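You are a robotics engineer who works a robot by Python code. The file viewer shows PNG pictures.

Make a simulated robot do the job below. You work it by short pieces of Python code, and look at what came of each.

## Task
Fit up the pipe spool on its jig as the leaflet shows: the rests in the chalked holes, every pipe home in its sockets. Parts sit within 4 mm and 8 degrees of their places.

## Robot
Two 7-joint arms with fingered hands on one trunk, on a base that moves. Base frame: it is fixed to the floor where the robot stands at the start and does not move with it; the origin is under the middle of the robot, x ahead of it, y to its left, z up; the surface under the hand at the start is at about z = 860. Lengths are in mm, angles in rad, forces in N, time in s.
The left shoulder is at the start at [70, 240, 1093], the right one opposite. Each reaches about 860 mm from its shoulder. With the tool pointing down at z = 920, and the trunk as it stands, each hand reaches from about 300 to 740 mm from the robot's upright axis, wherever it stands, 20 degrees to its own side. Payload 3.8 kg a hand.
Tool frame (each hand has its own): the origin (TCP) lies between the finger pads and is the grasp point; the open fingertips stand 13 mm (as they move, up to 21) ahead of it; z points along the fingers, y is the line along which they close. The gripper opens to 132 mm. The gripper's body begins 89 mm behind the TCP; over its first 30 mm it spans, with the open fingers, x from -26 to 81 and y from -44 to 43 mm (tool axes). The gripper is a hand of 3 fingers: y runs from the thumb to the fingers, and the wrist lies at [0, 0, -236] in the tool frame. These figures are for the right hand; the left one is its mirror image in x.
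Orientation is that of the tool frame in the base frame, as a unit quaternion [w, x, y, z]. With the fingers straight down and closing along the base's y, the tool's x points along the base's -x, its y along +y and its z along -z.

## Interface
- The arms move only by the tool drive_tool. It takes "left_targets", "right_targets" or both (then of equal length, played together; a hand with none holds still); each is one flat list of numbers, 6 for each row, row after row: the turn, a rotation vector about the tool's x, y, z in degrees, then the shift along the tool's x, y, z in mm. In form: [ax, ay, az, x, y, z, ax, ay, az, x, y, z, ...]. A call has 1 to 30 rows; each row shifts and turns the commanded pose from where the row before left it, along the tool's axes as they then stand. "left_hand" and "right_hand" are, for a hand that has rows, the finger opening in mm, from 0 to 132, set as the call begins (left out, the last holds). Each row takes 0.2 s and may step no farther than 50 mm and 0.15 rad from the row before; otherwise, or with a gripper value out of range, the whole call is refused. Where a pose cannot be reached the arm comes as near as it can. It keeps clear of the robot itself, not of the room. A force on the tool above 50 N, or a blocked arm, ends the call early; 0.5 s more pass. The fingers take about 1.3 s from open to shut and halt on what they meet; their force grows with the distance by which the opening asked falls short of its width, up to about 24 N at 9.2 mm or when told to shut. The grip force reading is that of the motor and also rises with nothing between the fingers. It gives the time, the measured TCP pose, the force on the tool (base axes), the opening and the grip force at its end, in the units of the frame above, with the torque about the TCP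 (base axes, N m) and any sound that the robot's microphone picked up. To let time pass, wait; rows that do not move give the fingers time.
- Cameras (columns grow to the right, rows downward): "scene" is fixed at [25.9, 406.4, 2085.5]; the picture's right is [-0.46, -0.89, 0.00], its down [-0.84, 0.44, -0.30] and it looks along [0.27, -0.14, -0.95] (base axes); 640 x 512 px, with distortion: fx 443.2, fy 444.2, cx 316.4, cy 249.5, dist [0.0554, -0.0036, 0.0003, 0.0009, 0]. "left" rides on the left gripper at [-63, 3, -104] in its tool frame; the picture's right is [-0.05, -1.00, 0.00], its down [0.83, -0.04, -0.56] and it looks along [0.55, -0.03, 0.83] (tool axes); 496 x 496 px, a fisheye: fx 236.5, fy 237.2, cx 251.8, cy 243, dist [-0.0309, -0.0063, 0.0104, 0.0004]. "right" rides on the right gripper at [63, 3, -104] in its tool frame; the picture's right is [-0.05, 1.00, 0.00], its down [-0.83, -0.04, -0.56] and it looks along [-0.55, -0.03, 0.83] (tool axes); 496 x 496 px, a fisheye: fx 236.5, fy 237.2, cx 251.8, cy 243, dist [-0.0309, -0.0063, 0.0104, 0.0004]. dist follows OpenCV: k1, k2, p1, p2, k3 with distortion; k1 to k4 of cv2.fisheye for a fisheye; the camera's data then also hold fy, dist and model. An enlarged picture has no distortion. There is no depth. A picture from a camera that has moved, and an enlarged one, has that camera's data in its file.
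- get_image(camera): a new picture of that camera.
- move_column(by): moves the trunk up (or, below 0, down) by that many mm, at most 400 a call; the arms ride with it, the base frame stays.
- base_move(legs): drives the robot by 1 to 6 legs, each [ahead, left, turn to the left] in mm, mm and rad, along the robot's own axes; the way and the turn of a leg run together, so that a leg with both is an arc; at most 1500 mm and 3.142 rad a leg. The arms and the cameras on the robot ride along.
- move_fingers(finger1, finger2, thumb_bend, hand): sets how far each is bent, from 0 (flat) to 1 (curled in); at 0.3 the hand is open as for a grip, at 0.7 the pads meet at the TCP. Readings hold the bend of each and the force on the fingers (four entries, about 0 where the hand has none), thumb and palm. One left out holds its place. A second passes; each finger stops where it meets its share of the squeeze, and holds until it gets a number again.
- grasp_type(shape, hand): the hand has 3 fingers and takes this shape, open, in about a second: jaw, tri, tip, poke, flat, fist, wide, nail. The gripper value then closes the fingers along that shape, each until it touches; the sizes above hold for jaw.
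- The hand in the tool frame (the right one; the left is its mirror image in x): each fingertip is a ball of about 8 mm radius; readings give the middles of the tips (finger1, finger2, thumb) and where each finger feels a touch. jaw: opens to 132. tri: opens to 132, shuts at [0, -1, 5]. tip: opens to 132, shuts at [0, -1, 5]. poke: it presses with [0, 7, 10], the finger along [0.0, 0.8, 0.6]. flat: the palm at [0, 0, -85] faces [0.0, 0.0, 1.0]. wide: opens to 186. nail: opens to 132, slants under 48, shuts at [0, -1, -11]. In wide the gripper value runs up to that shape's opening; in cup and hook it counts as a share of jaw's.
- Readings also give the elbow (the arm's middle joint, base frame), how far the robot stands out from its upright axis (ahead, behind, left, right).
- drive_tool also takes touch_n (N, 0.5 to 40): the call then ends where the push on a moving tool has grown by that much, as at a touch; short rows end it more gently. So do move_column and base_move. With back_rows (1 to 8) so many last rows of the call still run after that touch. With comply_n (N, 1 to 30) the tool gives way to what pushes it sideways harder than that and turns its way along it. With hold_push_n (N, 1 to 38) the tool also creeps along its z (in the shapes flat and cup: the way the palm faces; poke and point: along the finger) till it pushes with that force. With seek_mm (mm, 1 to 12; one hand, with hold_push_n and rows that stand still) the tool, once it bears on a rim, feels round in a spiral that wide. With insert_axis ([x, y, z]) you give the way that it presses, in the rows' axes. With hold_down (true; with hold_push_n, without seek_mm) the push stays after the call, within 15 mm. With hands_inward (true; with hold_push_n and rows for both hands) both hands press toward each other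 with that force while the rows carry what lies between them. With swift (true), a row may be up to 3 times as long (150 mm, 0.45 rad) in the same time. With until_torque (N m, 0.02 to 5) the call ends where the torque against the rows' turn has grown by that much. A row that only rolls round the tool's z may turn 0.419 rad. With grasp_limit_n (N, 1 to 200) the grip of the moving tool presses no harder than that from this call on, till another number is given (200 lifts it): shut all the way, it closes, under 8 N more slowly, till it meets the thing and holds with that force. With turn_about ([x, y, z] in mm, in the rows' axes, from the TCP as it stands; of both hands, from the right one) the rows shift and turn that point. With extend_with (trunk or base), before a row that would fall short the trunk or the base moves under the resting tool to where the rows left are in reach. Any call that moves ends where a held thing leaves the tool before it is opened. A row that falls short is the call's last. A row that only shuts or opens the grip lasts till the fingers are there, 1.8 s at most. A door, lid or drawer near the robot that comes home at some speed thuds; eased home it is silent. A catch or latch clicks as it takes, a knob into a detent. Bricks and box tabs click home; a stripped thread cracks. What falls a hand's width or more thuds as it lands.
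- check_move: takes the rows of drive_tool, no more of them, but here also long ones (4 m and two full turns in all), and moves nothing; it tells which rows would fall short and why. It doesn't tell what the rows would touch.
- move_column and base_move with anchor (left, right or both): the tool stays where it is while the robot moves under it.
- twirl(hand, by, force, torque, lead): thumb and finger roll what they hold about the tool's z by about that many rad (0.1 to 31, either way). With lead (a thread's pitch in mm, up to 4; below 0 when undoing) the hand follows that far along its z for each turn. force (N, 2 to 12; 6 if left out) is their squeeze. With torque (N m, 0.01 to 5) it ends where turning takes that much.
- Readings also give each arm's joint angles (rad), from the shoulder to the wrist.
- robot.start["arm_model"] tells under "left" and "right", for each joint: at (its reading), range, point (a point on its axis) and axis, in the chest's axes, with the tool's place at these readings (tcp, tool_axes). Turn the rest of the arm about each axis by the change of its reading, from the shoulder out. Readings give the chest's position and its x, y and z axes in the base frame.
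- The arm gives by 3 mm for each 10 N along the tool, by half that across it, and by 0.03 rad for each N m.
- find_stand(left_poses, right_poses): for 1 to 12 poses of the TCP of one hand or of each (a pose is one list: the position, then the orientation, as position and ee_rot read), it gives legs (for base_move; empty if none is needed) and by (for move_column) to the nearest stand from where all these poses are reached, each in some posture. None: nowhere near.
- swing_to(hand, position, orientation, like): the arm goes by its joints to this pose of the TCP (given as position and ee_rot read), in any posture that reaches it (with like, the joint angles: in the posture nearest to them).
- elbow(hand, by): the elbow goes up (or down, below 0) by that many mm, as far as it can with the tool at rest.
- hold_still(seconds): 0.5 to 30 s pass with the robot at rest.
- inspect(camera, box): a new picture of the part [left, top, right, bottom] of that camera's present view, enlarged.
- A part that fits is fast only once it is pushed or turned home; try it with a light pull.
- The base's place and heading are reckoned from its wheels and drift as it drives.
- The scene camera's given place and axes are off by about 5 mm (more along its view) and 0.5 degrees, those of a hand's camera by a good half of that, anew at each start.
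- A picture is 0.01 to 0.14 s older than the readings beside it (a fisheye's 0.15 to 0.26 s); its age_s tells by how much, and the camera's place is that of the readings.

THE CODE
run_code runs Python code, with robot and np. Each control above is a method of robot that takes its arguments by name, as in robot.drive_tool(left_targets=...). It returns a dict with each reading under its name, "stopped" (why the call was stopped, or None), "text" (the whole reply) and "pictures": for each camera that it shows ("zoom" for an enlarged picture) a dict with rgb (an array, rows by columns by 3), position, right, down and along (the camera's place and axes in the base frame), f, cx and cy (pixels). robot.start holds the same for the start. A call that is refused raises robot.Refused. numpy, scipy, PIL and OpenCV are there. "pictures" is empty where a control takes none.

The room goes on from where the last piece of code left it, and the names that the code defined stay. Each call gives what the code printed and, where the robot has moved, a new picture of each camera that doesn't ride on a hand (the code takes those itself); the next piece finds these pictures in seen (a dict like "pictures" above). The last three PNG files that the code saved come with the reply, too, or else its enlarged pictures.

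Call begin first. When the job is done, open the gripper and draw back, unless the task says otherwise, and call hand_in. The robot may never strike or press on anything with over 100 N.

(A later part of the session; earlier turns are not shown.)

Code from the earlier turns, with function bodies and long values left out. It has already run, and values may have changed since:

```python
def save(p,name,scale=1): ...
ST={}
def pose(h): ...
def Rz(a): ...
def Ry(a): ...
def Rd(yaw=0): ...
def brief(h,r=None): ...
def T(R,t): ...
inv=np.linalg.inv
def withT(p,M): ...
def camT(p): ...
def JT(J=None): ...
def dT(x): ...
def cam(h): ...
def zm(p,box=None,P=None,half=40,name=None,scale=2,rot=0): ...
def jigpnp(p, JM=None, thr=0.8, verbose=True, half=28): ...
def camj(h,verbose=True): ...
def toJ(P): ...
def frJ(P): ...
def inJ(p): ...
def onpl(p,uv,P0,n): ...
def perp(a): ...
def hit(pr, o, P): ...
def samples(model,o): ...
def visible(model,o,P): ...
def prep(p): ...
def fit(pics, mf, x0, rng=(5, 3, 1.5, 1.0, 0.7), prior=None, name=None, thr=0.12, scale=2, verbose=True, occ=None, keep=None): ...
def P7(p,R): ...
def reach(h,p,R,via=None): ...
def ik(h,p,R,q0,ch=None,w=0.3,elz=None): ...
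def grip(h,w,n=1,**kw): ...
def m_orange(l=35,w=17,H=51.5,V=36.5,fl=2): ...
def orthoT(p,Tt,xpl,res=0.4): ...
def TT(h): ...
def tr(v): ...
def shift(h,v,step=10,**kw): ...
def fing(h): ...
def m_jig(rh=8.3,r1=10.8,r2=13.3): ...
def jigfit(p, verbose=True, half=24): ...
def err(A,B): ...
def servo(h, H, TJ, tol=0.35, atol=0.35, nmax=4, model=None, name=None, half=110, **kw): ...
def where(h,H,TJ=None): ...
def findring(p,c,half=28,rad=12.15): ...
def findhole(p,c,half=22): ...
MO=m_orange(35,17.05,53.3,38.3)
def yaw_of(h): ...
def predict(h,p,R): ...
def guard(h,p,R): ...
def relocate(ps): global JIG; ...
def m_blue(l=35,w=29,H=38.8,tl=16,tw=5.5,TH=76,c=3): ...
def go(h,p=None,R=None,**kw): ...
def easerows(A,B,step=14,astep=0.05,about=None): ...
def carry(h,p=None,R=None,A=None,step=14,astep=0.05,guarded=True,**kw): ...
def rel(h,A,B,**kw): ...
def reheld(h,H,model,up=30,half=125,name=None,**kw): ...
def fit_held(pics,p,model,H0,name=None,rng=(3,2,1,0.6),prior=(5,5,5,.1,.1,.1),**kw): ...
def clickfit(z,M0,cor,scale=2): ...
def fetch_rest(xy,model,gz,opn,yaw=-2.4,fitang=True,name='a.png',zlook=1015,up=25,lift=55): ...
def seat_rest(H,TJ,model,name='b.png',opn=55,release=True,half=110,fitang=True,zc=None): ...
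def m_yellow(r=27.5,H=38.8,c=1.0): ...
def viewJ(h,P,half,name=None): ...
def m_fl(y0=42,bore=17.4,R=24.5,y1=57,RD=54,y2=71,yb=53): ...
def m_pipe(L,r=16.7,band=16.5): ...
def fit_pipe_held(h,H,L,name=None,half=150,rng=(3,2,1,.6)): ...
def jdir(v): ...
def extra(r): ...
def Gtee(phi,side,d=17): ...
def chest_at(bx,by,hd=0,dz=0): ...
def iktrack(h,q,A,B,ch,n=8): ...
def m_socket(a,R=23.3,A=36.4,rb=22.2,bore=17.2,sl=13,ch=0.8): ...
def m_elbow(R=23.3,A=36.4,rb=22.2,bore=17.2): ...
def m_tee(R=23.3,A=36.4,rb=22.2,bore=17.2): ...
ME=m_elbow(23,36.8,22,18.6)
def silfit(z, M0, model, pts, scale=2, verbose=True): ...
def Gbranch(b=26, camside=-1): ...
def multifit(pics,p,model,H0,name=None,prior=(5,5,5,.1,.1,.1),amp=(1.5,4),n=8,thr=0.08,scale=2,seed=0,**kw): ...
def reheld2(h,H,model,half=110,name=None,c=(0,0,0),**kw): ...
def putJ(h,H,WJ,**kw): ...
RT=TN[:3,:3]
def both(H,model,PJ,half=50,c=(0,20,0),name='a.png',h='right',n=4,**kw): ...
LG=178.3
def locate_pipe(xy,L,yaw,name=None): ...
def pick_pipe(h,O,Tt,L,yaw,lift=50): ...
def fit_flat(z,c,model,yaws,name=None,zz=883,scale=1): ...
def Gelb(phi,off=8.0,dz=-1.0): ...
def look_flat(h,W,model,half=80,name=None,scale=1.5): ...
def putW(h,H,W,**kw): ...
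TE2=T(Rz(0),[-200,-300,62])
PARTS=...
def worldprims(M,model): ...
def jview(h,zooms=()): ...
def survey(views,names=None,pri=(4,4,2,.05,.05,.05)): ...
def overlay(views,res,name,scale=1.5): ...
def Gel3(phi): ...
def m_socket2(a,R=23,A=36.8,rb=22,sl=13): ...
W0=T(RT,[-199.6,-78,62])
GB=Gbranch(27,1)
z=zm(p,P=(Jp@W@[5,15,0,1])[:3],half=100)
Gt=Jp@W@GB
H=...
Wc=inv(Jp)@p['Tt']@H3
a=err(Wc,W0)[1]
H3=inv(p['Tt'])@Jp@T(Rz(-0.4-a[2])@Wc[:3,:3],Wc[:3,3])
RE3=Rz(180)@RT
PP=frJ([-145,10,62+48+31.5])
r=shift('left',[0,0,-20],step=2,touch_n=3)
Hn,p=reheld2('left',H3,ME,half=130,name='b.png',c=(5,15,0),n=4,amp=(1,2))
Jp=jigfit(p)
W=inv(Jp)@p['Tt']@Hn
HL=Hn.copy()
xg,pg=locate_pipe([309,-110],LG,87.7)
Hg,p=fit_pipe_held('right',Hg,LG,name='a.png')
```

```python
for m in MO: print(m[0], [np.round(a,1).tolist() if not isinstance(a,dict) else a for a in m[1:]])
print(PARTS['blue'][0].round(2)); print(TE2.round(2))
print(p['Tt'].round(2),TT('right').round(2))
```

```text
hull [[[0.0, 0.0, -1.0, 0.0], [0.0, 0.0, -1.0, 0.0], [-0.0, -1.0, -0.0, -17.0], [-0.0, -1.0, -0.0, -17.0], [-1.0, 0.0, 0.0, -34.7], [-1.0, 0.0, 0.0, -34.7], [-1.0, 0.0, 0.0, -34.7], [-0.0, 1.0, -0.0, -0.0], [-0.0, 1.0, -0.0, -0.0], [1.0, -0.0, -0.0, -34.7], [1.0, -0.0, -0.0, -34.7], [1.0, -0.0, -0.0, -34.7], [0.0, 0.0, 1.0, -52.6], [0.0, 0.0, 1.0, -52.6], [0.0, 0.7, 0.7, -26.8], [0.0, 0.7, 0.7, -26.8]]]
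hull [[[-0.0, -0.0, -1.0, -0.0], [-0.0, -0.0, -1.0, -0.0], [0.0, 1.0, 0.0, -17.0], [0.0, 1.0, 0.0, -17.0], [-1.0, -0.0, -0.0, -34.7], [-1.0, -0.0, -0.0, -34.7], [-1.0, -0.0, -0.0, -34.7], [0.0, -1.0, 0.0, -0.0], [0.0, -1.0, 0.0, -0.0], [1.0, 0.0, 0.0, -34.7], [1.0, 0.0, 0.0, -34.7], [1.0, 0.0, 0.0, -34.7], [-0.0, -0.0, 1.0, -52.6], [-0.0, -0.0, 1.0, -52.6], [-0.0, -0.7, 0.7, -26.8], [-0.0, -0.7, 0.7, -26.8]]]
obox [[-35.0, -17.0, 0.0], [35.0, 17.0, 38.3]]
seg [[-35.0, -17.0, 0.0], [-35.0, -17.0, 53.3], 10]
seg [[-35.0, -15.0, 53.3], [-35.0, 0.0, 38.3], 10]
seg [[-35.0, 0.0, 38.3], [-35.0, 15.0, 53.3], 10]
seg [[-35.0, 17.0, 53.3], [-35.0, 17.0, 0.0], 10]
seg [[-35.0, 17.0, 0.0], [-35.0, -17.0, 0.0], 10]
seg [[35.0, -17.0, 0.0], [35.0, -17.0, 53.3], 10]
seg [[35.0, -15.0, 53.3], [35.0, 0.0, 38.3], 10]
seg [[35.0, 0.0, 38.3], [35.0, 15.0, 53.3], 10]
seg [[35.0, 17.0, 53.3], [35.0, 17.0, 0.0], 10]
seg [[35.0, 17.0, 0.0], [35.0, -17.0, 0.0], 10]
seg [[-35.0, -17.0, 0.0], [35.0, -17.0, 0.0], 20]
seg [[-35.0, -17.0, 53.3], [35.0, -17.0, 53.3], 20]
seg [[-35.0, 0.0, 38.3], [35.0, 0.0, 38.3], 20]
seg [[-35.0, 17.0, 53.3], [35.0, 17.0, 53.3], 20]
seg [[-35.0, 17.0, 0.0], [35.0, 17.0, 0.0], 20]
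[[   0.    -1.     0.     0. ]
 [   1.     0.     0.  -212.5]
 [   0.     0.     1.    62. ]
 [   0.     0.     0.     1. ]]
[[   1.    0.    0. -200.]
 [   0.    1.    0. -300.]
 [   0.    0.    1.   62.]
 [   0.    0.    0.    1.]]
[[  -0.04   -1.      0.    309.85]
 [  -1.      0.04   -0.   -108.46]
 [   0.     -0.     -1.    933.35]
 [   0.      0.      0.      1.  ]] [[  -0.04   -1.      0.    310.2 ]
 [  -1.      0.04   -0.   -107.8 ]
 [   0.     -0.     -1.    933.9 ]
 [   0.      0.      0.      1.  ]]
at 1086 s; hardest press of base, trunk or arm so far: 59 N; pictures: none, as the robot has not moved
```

```python
r=carry('right',pose('right')[0]+[0,0,-42],step=6)
r=shift('right',[0,0,-12],step=1.5,touch_n=3); print(brief('right',r))
grip('right',42,2)
p=cam('right'); x=fit([p],lambda x:(T(Rz(x[3]),x[:3]),m_pipe(LG)),xg,rng=(3,2,1,.7),prior=[3,3,1,2]); print(p['Tt'][:3,3],pose('right')[0])
G=T(Rd(x[3]),[x[0],x[1],x[2]+4.5]); r=rel('right',p['Tt'],G,step=2); print(brief('right',r))
p=cam('right'); x=fit([p],lambda x:(T(Rz(x[3]),x[:3]),m_pipe(LG)),x,rng=(3,2,1,.7),prior=[3,3,1,2]); Hg=inv(p['Tt'])@T(Rz(x[3]),x[:3]); print(Hg[:3,3])
```

```text
right p=[ 308.9 -108.5  882.4] z=[ 0.   -0.01 -1.  ] yaw=87.7 F=[-0.2, -0.2, -2.9] T=[-0.02, 0.01, 0.0] w=27.0 gf=23.9 STOP: stopped in row 8 (right hand): the force on the tool changed by as much as was asked; the commanded pose now lies on the row's line, as far along as the tool got
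fit [309.33, -109.39, 883.54, 87.75] n [177] med 0.117 in 0.83
[ 309.33 -108.59  882.04] [ 308.7 -108.7  882.5]
right p=[ 309.5 -110.3  889.7] z=[-0. -0. -1.] yaw=87.7 F=[0.7, -0.4, 0.2] T=[0.0, 0.0, 0.01] w=42.2 gf=0.1
fit [308.89, -110.06, 884.1, 87.74] n [179] med 0.138 in 0.79
[-0.83 -0.02  4.6 ]
at 1094 s; hardest press of base, trunk or arm so far: 59 N; pictures: scene
```

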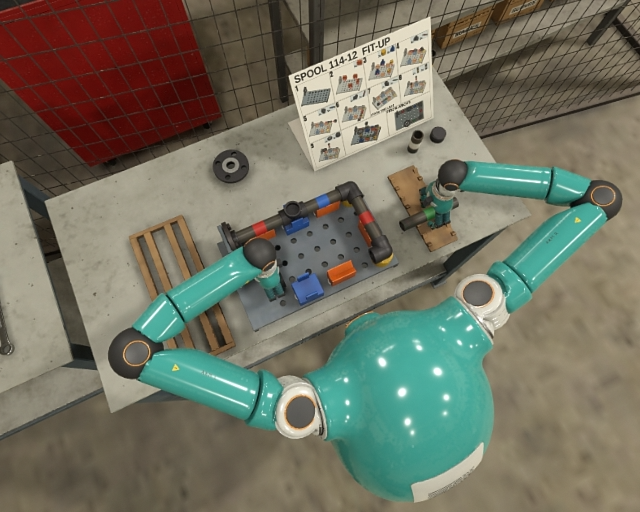

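```python
r=shift('right',[0,0,-0.8],step=1); grip('right',0); print(fing('right'))
r=carry('right',pose('right')[0]+[0,0,30],step=6)
Hg,p=fit_pipe_held('right',Hg,LG); print(Hg[:3,3])
if 1.8<Hg[2,3]<5.5:
    r=carry('right',[315,-100,1020],step=12); print(brief('right',r))
    TG=T(Rz(90),[-200,-168,62])
    G=JT()@tr([0,0,62])@TG@inv(Hg); print(G.round(2))
    r=carry('right',[305,60,1022],step=14); print(brief('right',r),ST['right_elbow'],ST['right_joint angles'])
    r=putJ('right',Hg,tr([0,0,45])@TG,step=12); print(brief('right',r),ST['right_elbow'],ST['right_joint angles'])
    Hg,p=fit_pipe_held('right',Hg,LG,name='a.png'); Jp=jigfit(p); W=inv(Jp)@p['Tt']@Hg; print(Hg[:3,3],err(W,TG),ST['left_mean force'])
```

```text
w=29.2 gf=24.0 ff=[11.1, 10.9, 0.0, 0.1, 21.9, 0.0] tips=[[11.5, 21.5, 5.4], [-11.9, 23.0, 4.9], [0.3, -23.0, 2.9]]
held delta [-0.84  0.76  1.68] [-0.   -0.2  -0.02] q (293, 0.162, 0.74)
[0.01 0.74 2.93]
right p=[ 314.6  -98.7 1019.3] z=[-0. -0. -1.] yaw=87.7 F=[-0.6, -0.2, -4.1] T=[0.02, -0.02, 0.05] w=29.2 gf=24.1
[[  -0.04   -1.     -0.    261.73]
 [  -1.      0.04   -0.    213.05]
 [   0.01    0.     -1.   1019.23]
 [   0.      0.      0.      1.  ]]
right p=[ 306.1   59.2 1022.5] z=[-0.  0. -1.] yaw=87.6 F=[0.4, 0.7, -3.3] T=[0.01, -0.02, -0.01] w=29.3 gf=24.6 [244.7, -229.2, 1195.4] [2.026, 1.319, -1.011, 2.227, 2.032, -1.744, -1.655]
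right p=[ 261.4  212.5 1002. ] z=[-0.  0. -1.] yaw=87.7 F=[-0.1, -0.6, -4.5] T=[0.01, 0.02, 0.03] w=28.5 gf=24.2 [325.3, -76.0, 1201.2] [2.164, 0.794, -1.105, 2.15, 1.951, -1.66, -1.218]
held delta [-2.09 -0.23  7.6 ] [-0.   -4.22  0.43] q (261, 0.143, 0.73)
jig n 5 res 0.06 d at tcp [-1.3  -0.2   1.41]
[ 2.14  0.55 -4.66] (array([-1.69, -3.01, 53.47]), array([ 4.54, -0.06,  0.3 ])) [0.17, -0.07, -3.63]
at 1110 s; hardest press of base, trunk or arm so far: 59 N; pictures: scene, a.png
```

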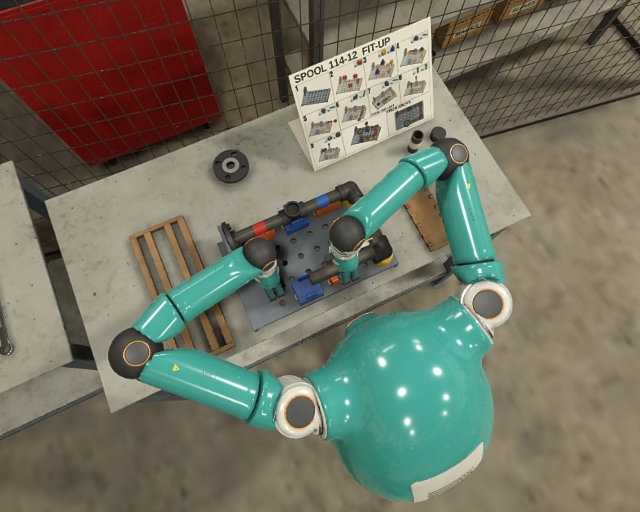

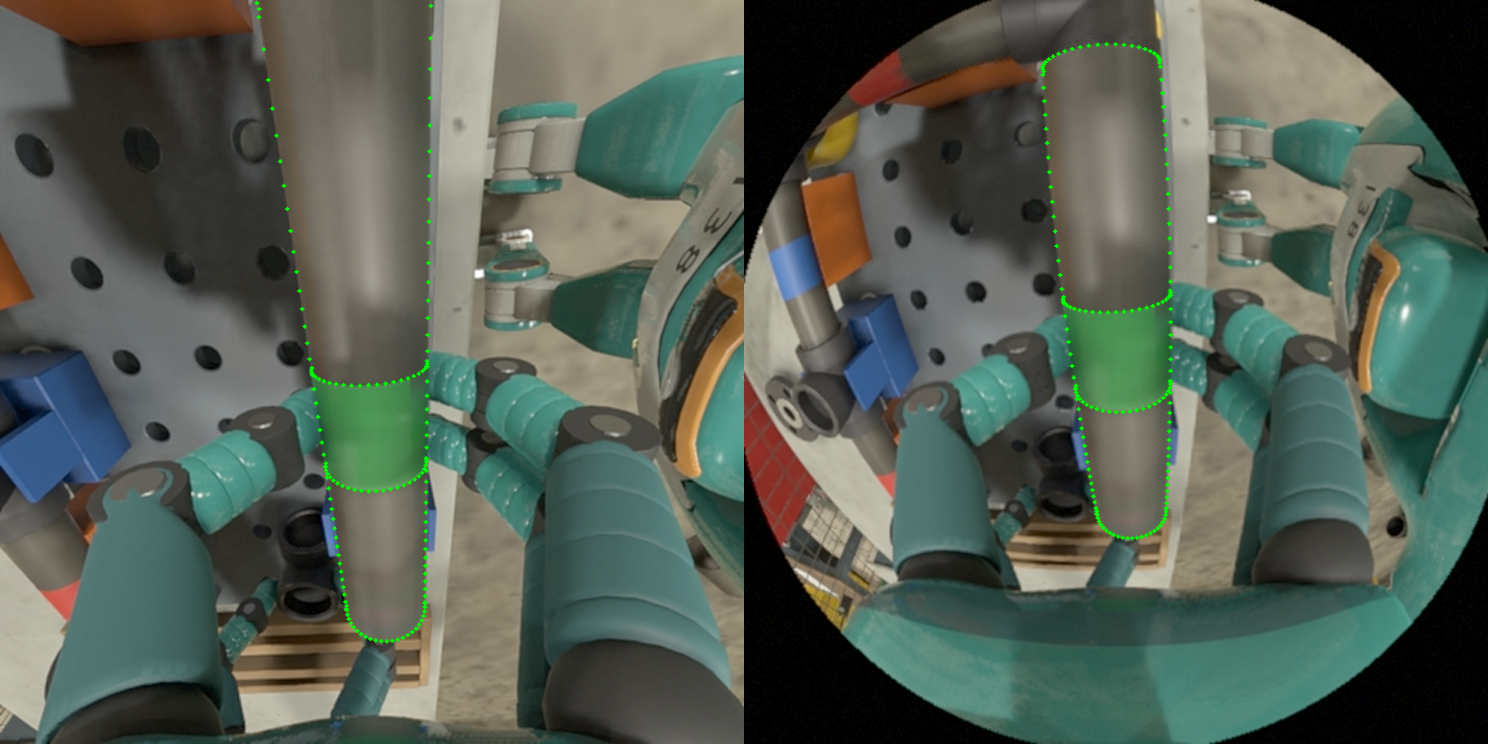

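```python
r=rel('right',p['Tt'],Jp@tr([0,0,18])@TG@inv(Hg),step=6,touch_n=5); print(brief('right',r))
Hg,p=fit_pipe_held('right',Hg,LG); Jp=jigfit(p); W=inv(Jp)@p['Tt']@Hg; print(Hg[:3,3],err(W,TG))
r=rel('right',p['Tt'],Jp@tr([0,0,0])@TG@inv(Hg),step=1.5,touch_n=3); print(brief('right',r),fing('right'))
Hg,p=fit_pipe_held('right',Hg,LG,name='a.png'); Jp=jigfit(p); W=inv(Jp)@p['Tt']@Hg; print(Hg[:3,3],err(W,TG),ST['right_mean force'])
```

```text
right p=[262.7 216.  966.4] z=[-0.01 -0.09 -1.  ] yaw=87.7 F=[0.8, -0.3, -4.1] T=[0.02, -0.01, -0.01] w=27.1 gf=22.9
held delta [-0.12 -1.12 -0.1 ] [ 0.   -0.05 -0.25] q (265, 0.133, 0.78)
jig n 4 res 0.06 d at tcp [-0.88 -1.39  1.02]
[ 2.24 -0.57 -4.56] (array([ 0.8 ,  0.32, 18.55]), array([-0.35,  0.08,  0.07]))
right p=[262.4 216.4 957.6] z=[-0.01 -0.08 -1.  ] yaw=87.8 F=[-0.1, -0.8, -2.6] T=[0.03, 0.03, 0.02] w=27.2 gf=23.6 STOP: stopped in row 9 (right hand): the force on the tool changed by as much as was asked; the commanded pose now lies on the row's line, as far along as the tool got w=27.2 gf=23.6 ff=[9.8, 11.7, 0.0, 0.0, 19.7, 0.0] tips=[[12.3, 20.3, 4.0], [-11.7, 18.3, 3.9], [-0.5, -22.0, 3.7]]
held delta [-0.12 -0.06  0.16] [-0.   -0.76  0.02] q (268, 0.153, 0.75)
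jig n 5 res 0.1 d at tcp [-1.71 -1.09  0.78]
[ 2.37 -0.63 -4.71] (array([ 0.26, -0.22,  8.79]), array([ 0.88, -0.25, -0.24])) [-1.03, -0.41, -2.85]
at 1115 s; hardest press of base, trunk or arm so far: 59 N; pictures: scene, a.png
```

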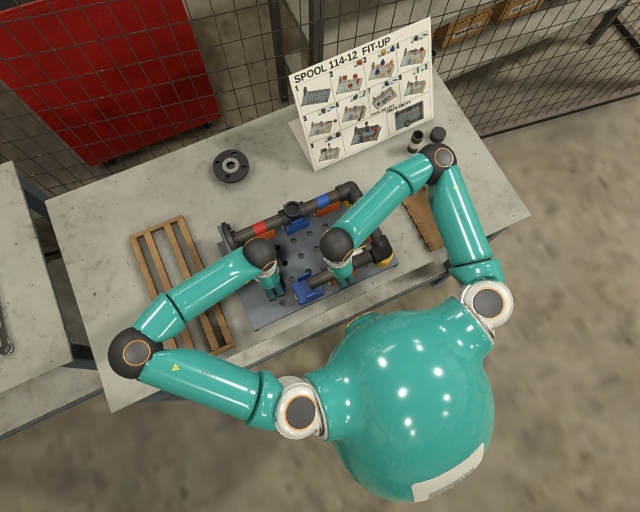

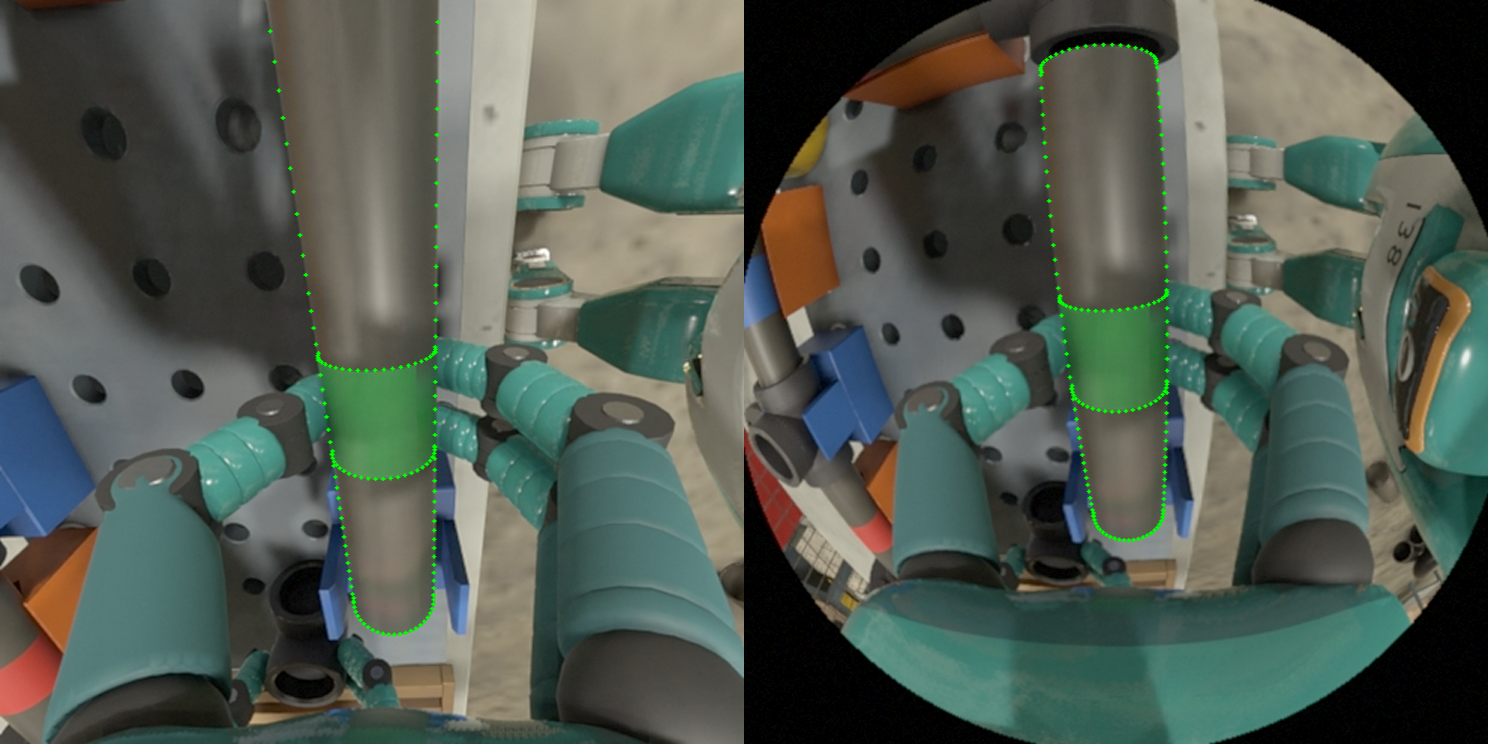

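```python
r=shift('right',[0,0,0.7],step=1)
for w in (22,25.1,28.2,31.3,34.4,37.5,42):
    r=grip('right',w,2); print(w,ST['right_grip_width'],ST['right_finger forces'],ST['right_mean force'],[l for l in extra(r) if 'heard' in l or 'sound' in l])
p=cam('right'); Jp=jigfit(p); z=zm(p,P=(Jp@TG)[:3,3],half=150)
x=fit([z,p],lambda x:(Jp@TG@dT(x),m_pipe(LG)),np.zeros(6),rng=(5,3,2,1,.6),prior=(6,2,2,1e-4,.03,.03),name='a.png',scale=1.5); W=TG@dT(x); print(err(W,TG)); print((inv(p['Tt'])@Jp@W)[:3,3])
```

```text
22 26.4 [5.8, 5.3, 0.0, 0.1, 11.1, 0.1] [-0.26, -0.09, -3.92] []
25.1 26.5 [2.2, 1.6, 0.1, 0.1, 3.9, 0.0] [0.09, 0.03, -3.72] []
28.2 29.4 [0.9, 1.1, 0.0, 0.0, 0.8, 0.0] [-0.54, 0.11, -2.07] []
31.3 31.4 [1.4, 2.1, 0.1, 0.1, 2.9, 0.0] [-1.25, 0.03, -0.75] []
34.4 33.5 [0.1, 0.3, 0.1, 0.1, 0.1, 0.0] [0.14, 0.29, -0.37] []
37.5 37.3 [0.0, 0.0, 0.0, 0.1, 0.1, 0.0] [-0.12, 0.25, -0.12] []
42 41.9 [0.0, 0.0, 0.0, 0.0, 0.0, 0.0] [-0.11, -0.14, 0.09] []
jig n 4 res 0.08 d at tcp [-0.44  0.03  1.08]
fit [-0.95, 0.38, -0.44, -0.0, 0.0, -0.0] n [139, 153] med 0.158 in 0.74
(array([-0.38, -0.95, -0.44]), array([-0.25, -0.  , -0.2 ]))
[2.08 0.64 5.12]
at 1122 s; hardest press of base, trunk or arm so far: 59 N; pictures: scene, a.png
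```

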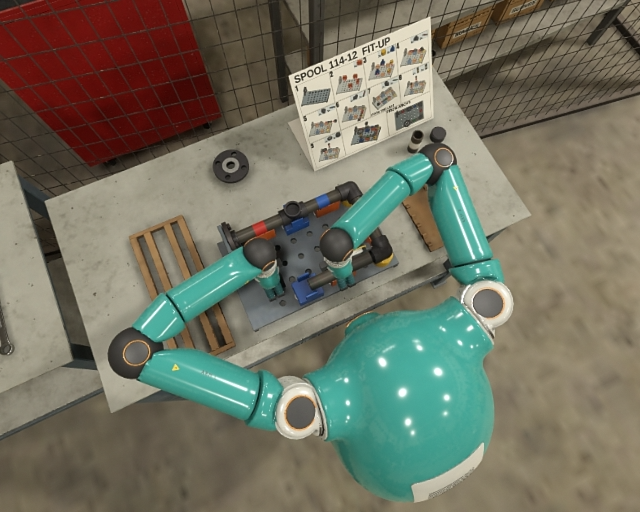

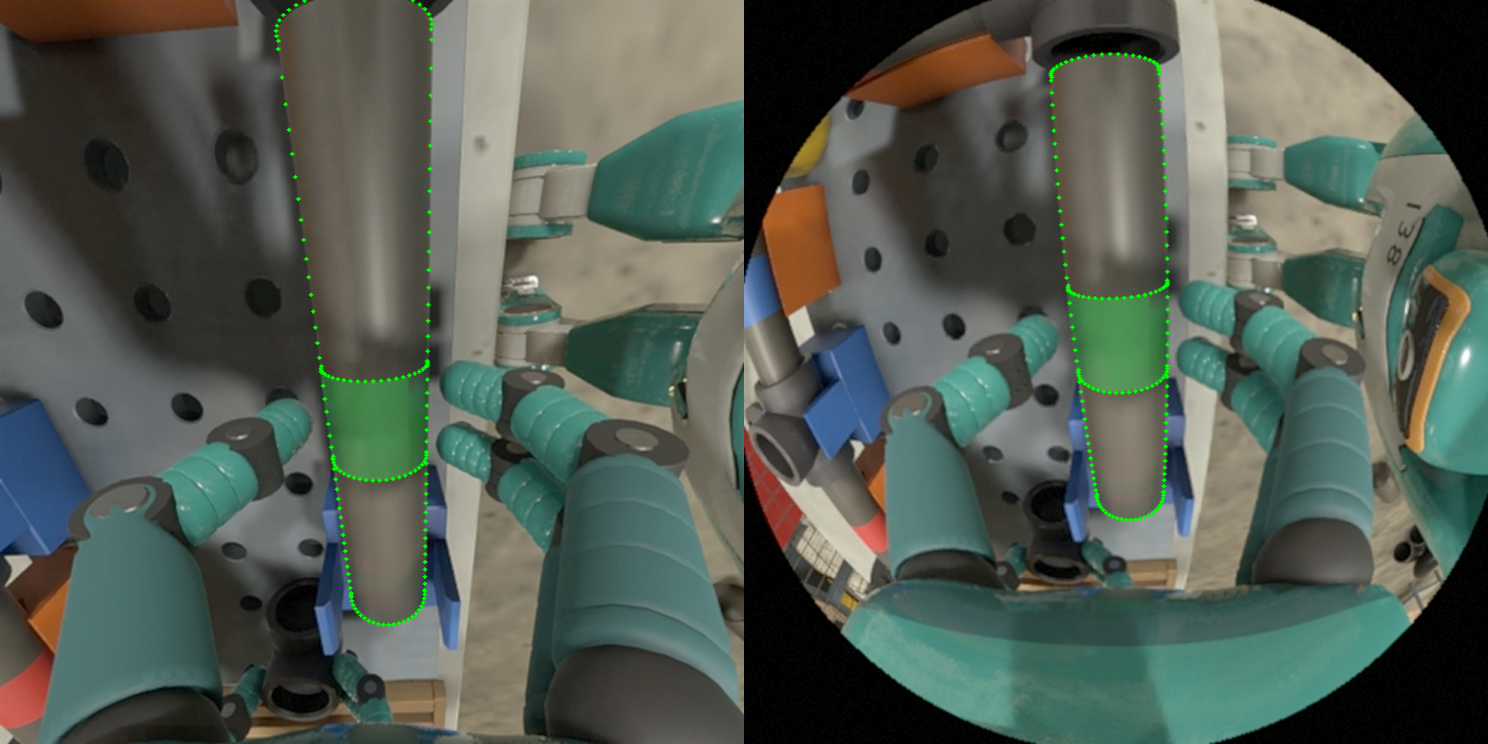

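```python
Gp=Jp@W@T(np.diag([-1,1,-1.]),[-30,0,4.8])
r=rel('right',p['Tt'],Gp,step=5,touch_n=4); print(brief('right',r),ST['right_joint angles'])
PARTS['green']=(T(Rz(90),[-200,-187.5,62]),m_pipe(LG))
def chk(h,names,zooms,name='a.png',init=None):
    v=jview(h,zooms); old={k:PARTS[k] for k in (init or {})}
    for k in (init or {}): PARTS[k]=(init[k],PARTS[k][1])
    try: res=survey(v,names)
    finally: PARTS.update(old)
    overlay(v,res,name); return res,v
res,v=chk('right',['elb2','red2','green'],[([-200,-270,62],130)],init={'green':W})
```

```text
right p=[260.3 183.5 957.3] z=[ 0.   -0.01 -1.  ] yaw=87.6 F=[0.0, 0.0, -0.2] T=[0.01, 0.0, -0.02] w=41.9 gf=0.0 [2.046, 0.864, -1.155, 2.274, 1.84, -1.613, -1.215]
jig n 5 res 0.08 d at tcp [-1.5  -1.14  0.14]
elb2 [ 0.07 -1.14  1.29] [-2.69 15.62  0.68] (242, 0.199, 0.6)
red2 [-0.42 -0.16  1.06] [ 0.    0.94 -1.31] (112, 0.298, 0.51)
green [ 0.55 -0.13 -0.37] [-0.03  0.    0.27] (409, 0.196, 0.65)
at 1124 s; hardest press of base, trunk or arm so far: 59 N; pictures: scene, a.png
```

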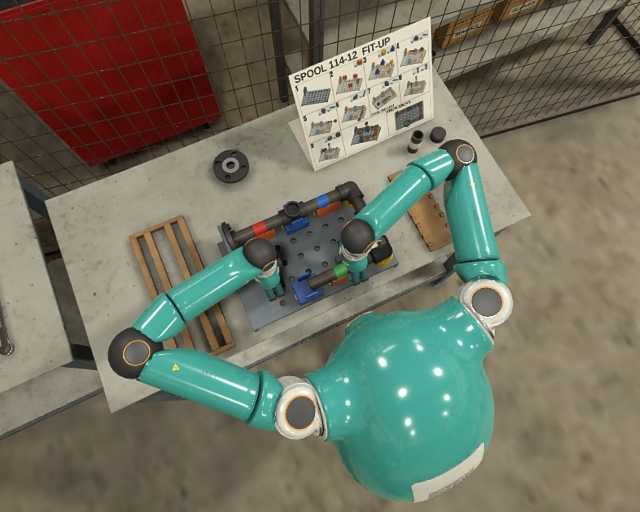

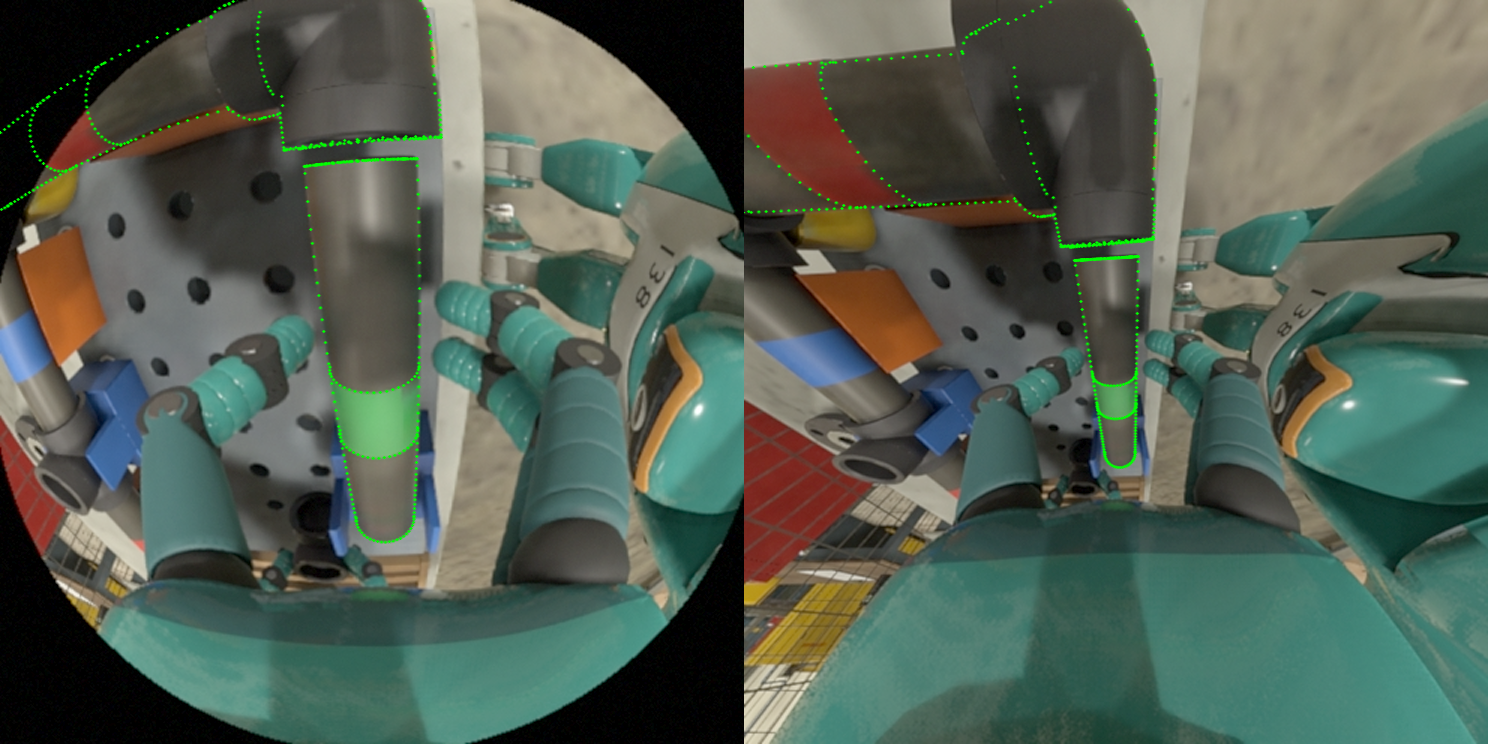

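```python
grip('right',0,2); print(fing('right'),ST['right_mean force'])
res,v=chk('right',['green'],[([-200,-270,62],100)],init={'green':W}); W1=res['green']
r=shift('right',jdir([0,-18.5,0]),step=1.2,touch_n=4); print(brief('right',r))
res,v=chk('right',['elb2','red2','green'],[([-200,-270,62],100)],init={'green':tr([0,-17,0])@W1}); print(res['green'][:3,3],ST['right_mean force'])
```

```text
w=28.6 gf=23.6 ff=[10.4, 10.8, 0.1, 0.0, 22.6, 0.0] tips=[[11.6, 20.4, 5.0], [-11.7, 21.1, 5.2], [0.3, -22.6, 4.2]] [0.34, 0.07, 0.09]
jig n 5 res 0.06 d at tcp [-1.11 -1.07  0.35]
green [-0.1  -0.18 -0.32] [-0.27  0.   -0.01] (388, 0.144, 0.79)
right p=[259.3 164.9 957.5] z=[-0.   -0.01 -1.  ] yaw=87.6 F=[0.6, 2.1, 0.0] T=[0.02, 0.0, 0.0] w=28.4 gf=24.0
jig n 7 res 0.08 d at tcp [-1.48 -0.03  0.36]
elb2 [-1.56 -0.87  0.11] [ 0.75 -0.63 -0.21] (238, 0.131, 0.87)
red2 [-1.99  0.29  1.67] [-0.    1.36 -0.43] (89, 0.142, 0.76)
green [ 0.17 -1.6   0.42] [-0.32  0.    0.03] (161, 0.084, 0.8)
[-200.32 -187.73   61.66] [-0.05, 2.38, 0.27]
at 1130 s; hardest press of base, trunk or arm so far: 59 N; pictures: scene, a.png
```

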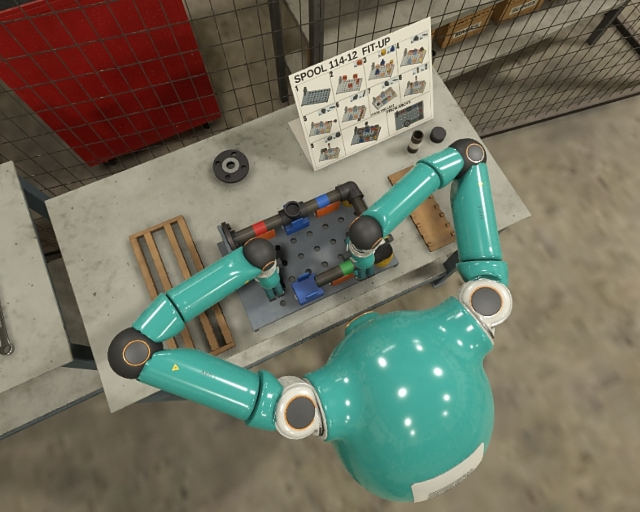

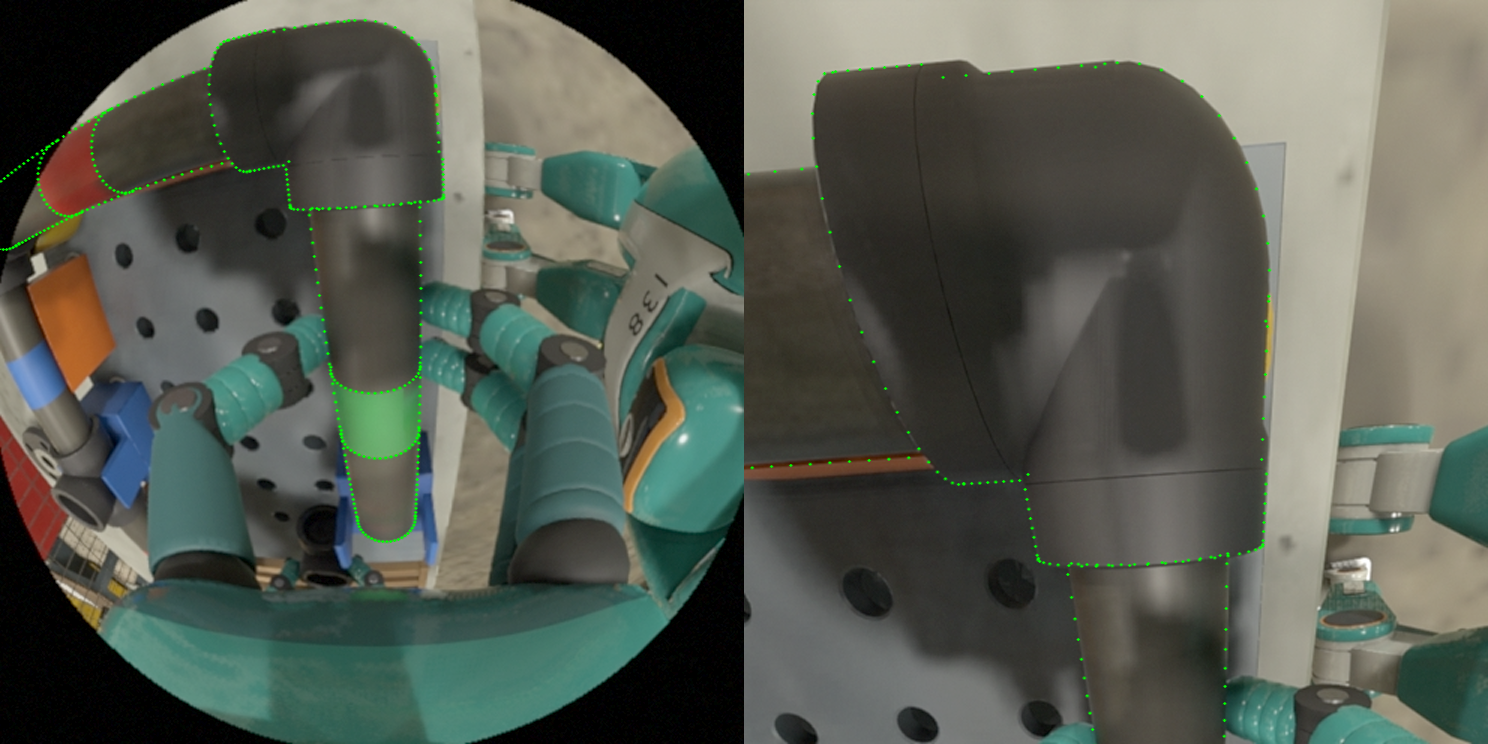

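```python
print(fing('left'),ST['left_mean force'])
TE3=T(RE3,[-200,-75,62])
HL2,p=reheld2('left',HL,ME,half=130,c=(5,15,0),n=3,amp=(1,2)); HL=HL2
r=carry('left',pose('left')[0]+[0,0,82],step=8); print(brief('left',r))
r=putJ('left',HL,tr([0,21,43])@TE3,step=8); print(brief('left',r),ST['left_joint angles'],ST['left_elbow'],ST['right_contact_force'])
HL,p=reheld2('left',HL,ME,half=130,name='b.png',c=(5,15,0),n=4,amp=(1,2)); Jp=jigfit(p); W=inv(Jp)@p['Tt']@HL; print(err(W,TE3)); print(ST['left_mean force'],fing('left'))
pr=cam('right'); Jr=jigfit(pr); zr=zm(pr,P=(Jr@W@[10,10,0,1])[:3],half=42,name='a.png'); save(p,'l.png',1.5)
```

```text
w=39.5 gf=24.5 ff=[10.9, 10.8, 0.1, 0.0, 21.2, 0.0] tips=[[-11.5, 28.7, 4.7], [12.2, 27.3, 4.8], [0.3, -28.3, 4.4]] [-0.27, -0.47, -3.51]
multi delta [-0.9  -0.59  0.06] [ 0.27 -2.23  0.02] q (139, 0.08, 0.91)
left p=[ 323.5  389.4 1027.9] z=[-0.    0.01 -1.  ] yaw=87.7 F=[0.3, 0.7, -4.4] T=[0.01, 0.0, 0.0] w=39.5 gf=24.4
left p=[ 266.7  325.4 1029.3] z=[-0.01  0.01 -1.  ] yaw=91.0 F=[-0.3, 0.0, -4.2] T=[0.02, 0.01, -0.05] w=39.5 gf=23.8 [2.532, 1.162, -1.527, 2.26, -0.974, 1.424, 1.576] [238.0, 620.0, 1296.6] [0.8, 3.1, -0.4]
multi delta [-0.69  0.1   0.2 ] [-0.15  0.61 -1.12] q (130, 0.07, 0.91)
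jig n 3 res 0.07 d at tcp [-0.53 -0.09 -1.43]
(array([-0.58, 20.36, 42.6 ]), array([ 1.18, -0.15,  0.52]))
[0.0, 0.26, -4.4] w=39.5 gf=24.3 ff=[11.0, 10.4, 0.0, 0.0, 21.1, 0.0] tips=[[-11.5, 28.7, 4.7], [12.2, 27.3, 4.8], [0.3, -28.3, 4.4]]
jig n 6 res 0.11 d at tcp [-1.75 -0.31  0.82]
at 1138 s; hardest press of base, trunk or arm so far: 59 N; pictures: scene, b.png, a.png, l.png
```

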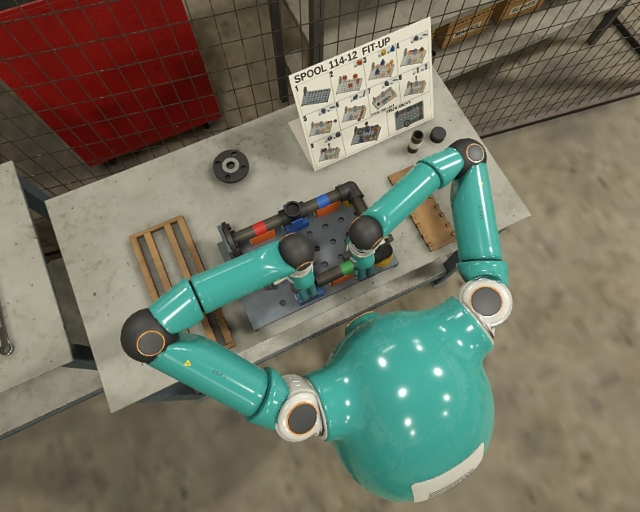

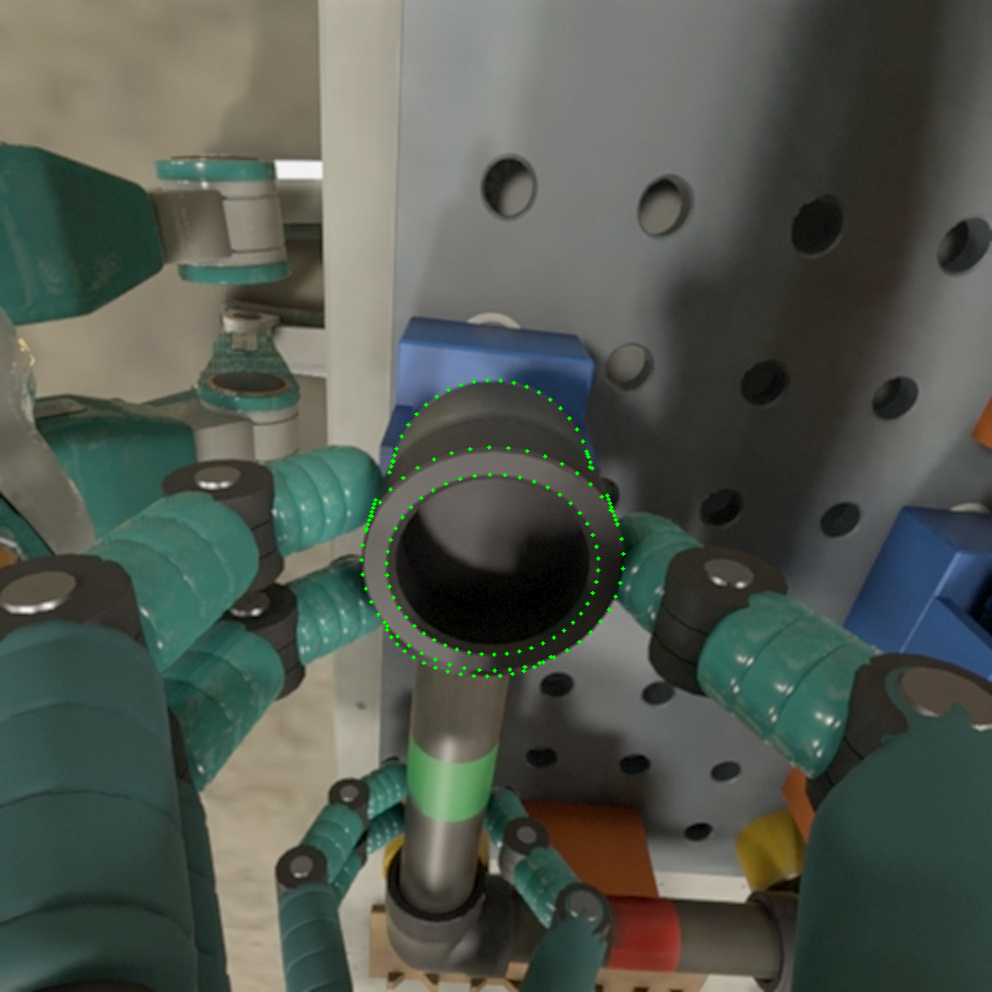

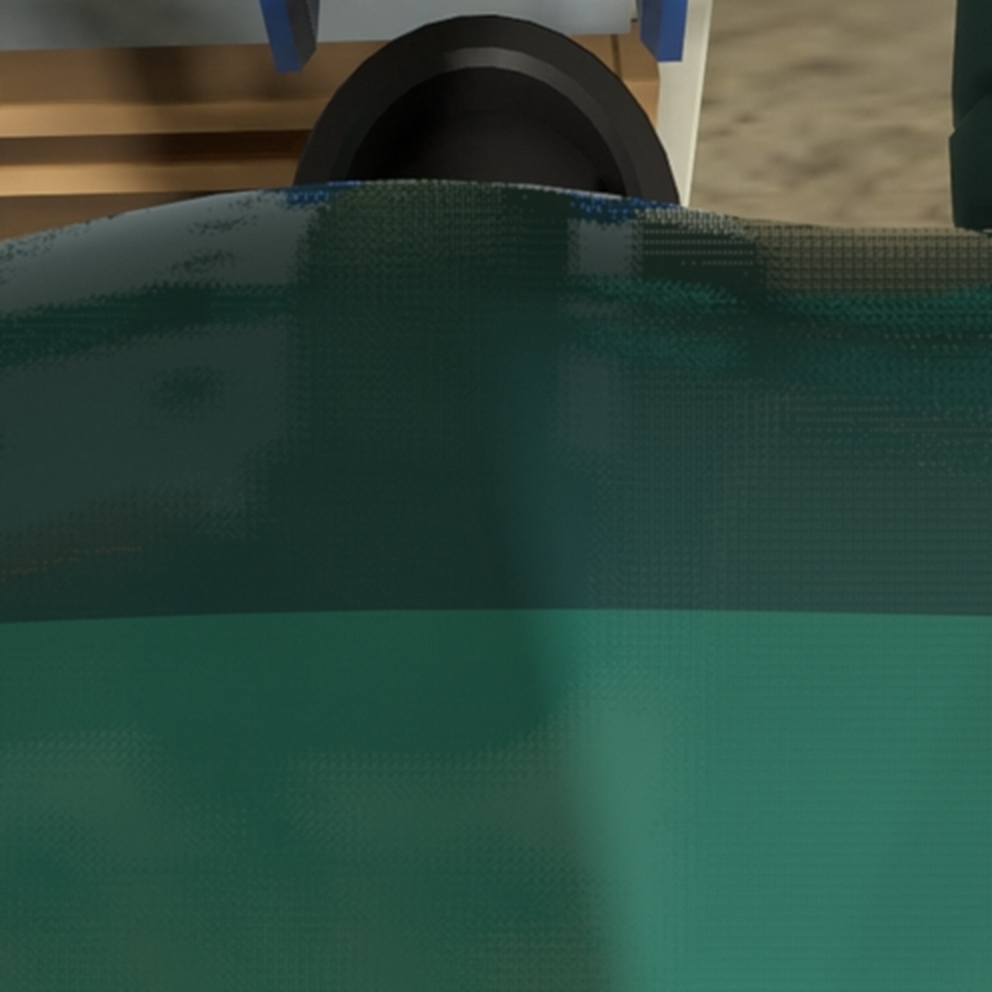

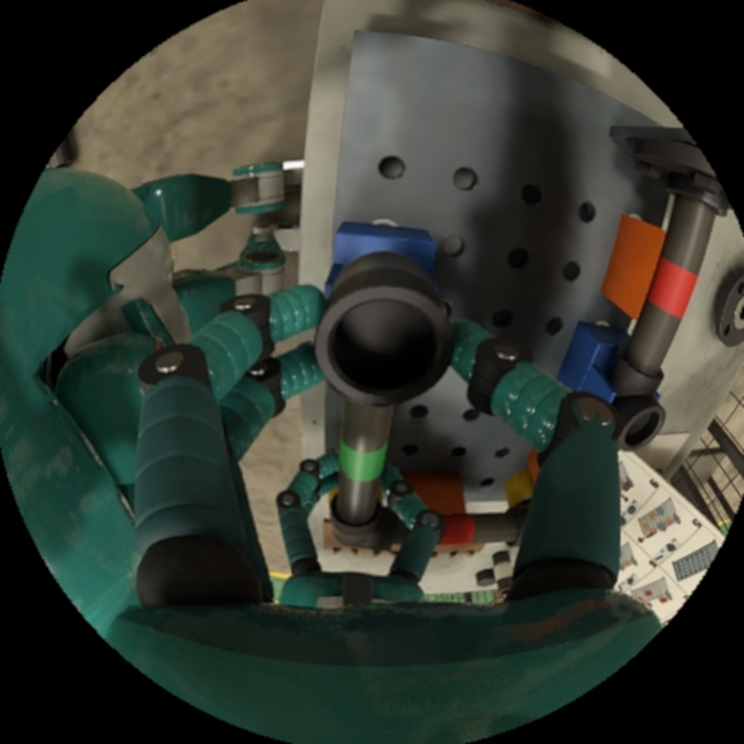

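```python
r=rel('left',p['Tt'],Jp@tr([0,20,20])@TE3@inv(HL),step=4,touch_n=4); print(brief('left',r))
def two(HL,half=36):
    p=cam('left'); Jp=jigfit(p); zl=zm(p,P=(p['Tt']@HL@[5,15,0,1])[:3],half=130)
    HL=multifit([zl],p,ME,HL,n=3,amp=(1,2)); W=inv(Jp)@p['Tt']@HL
    pr=cam('right'); Jr=jigfit(pr); zr=zm(pr,P=(Jr@W@[20,5,0,1])[:3],half=half)
    vs=[withT(zl,inv(Jp)@camT(zl)),withT(zr,inv(Jr)@camT(zr))]
    return HL,p,Jp,W,vs
HL,p,Jp,W,vs=two(HL); print(err(W,TE3))
W2=multifit(vs,{'Tt':np.eye(4)},ME,W,n=4,amp=(0.7,2),name='a.png',scale=1.5,prior=(1.5,1.5,1.5,.04,.06,.04),occ=worldprims(*PARTS['green'])); print(err(W2,TE3))
```

```text
left p=[ 266.3  327.4 1007.2] z=[-0.02 -0.01 -1.  ] yaw=91.0 F=[-0.2, -0.1, -3.0] T=[0.01, -0.01, -0.02] w=39.4 gf=23.6
jig n 6 res 0.13 d at tcp [-0.64 -0.69 -0.64]
multi delta [-0.37  0.3  -0.06] [ 0.02 -0.31 -0.31] q (128, 0.062, 0.86)
jig n 6 res 0.12 d at tcp [-1.74 -0.33  0.82]
(array([-0.8 , 21.61, 20.92]), array([0.55, 0.21, 0.14]))
multi delta [-1.64  1.85  1.04] [-2.06  0.27 -0.37] q (196, 0.092, 0.87)
(array([-1.83, 23.23, 22.8 ]), array([0.92, 2.26, 0.42]))
at 1141 s; hardest press of base, trunk or arm so far: 59 N; pictures: scene, a.png
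```

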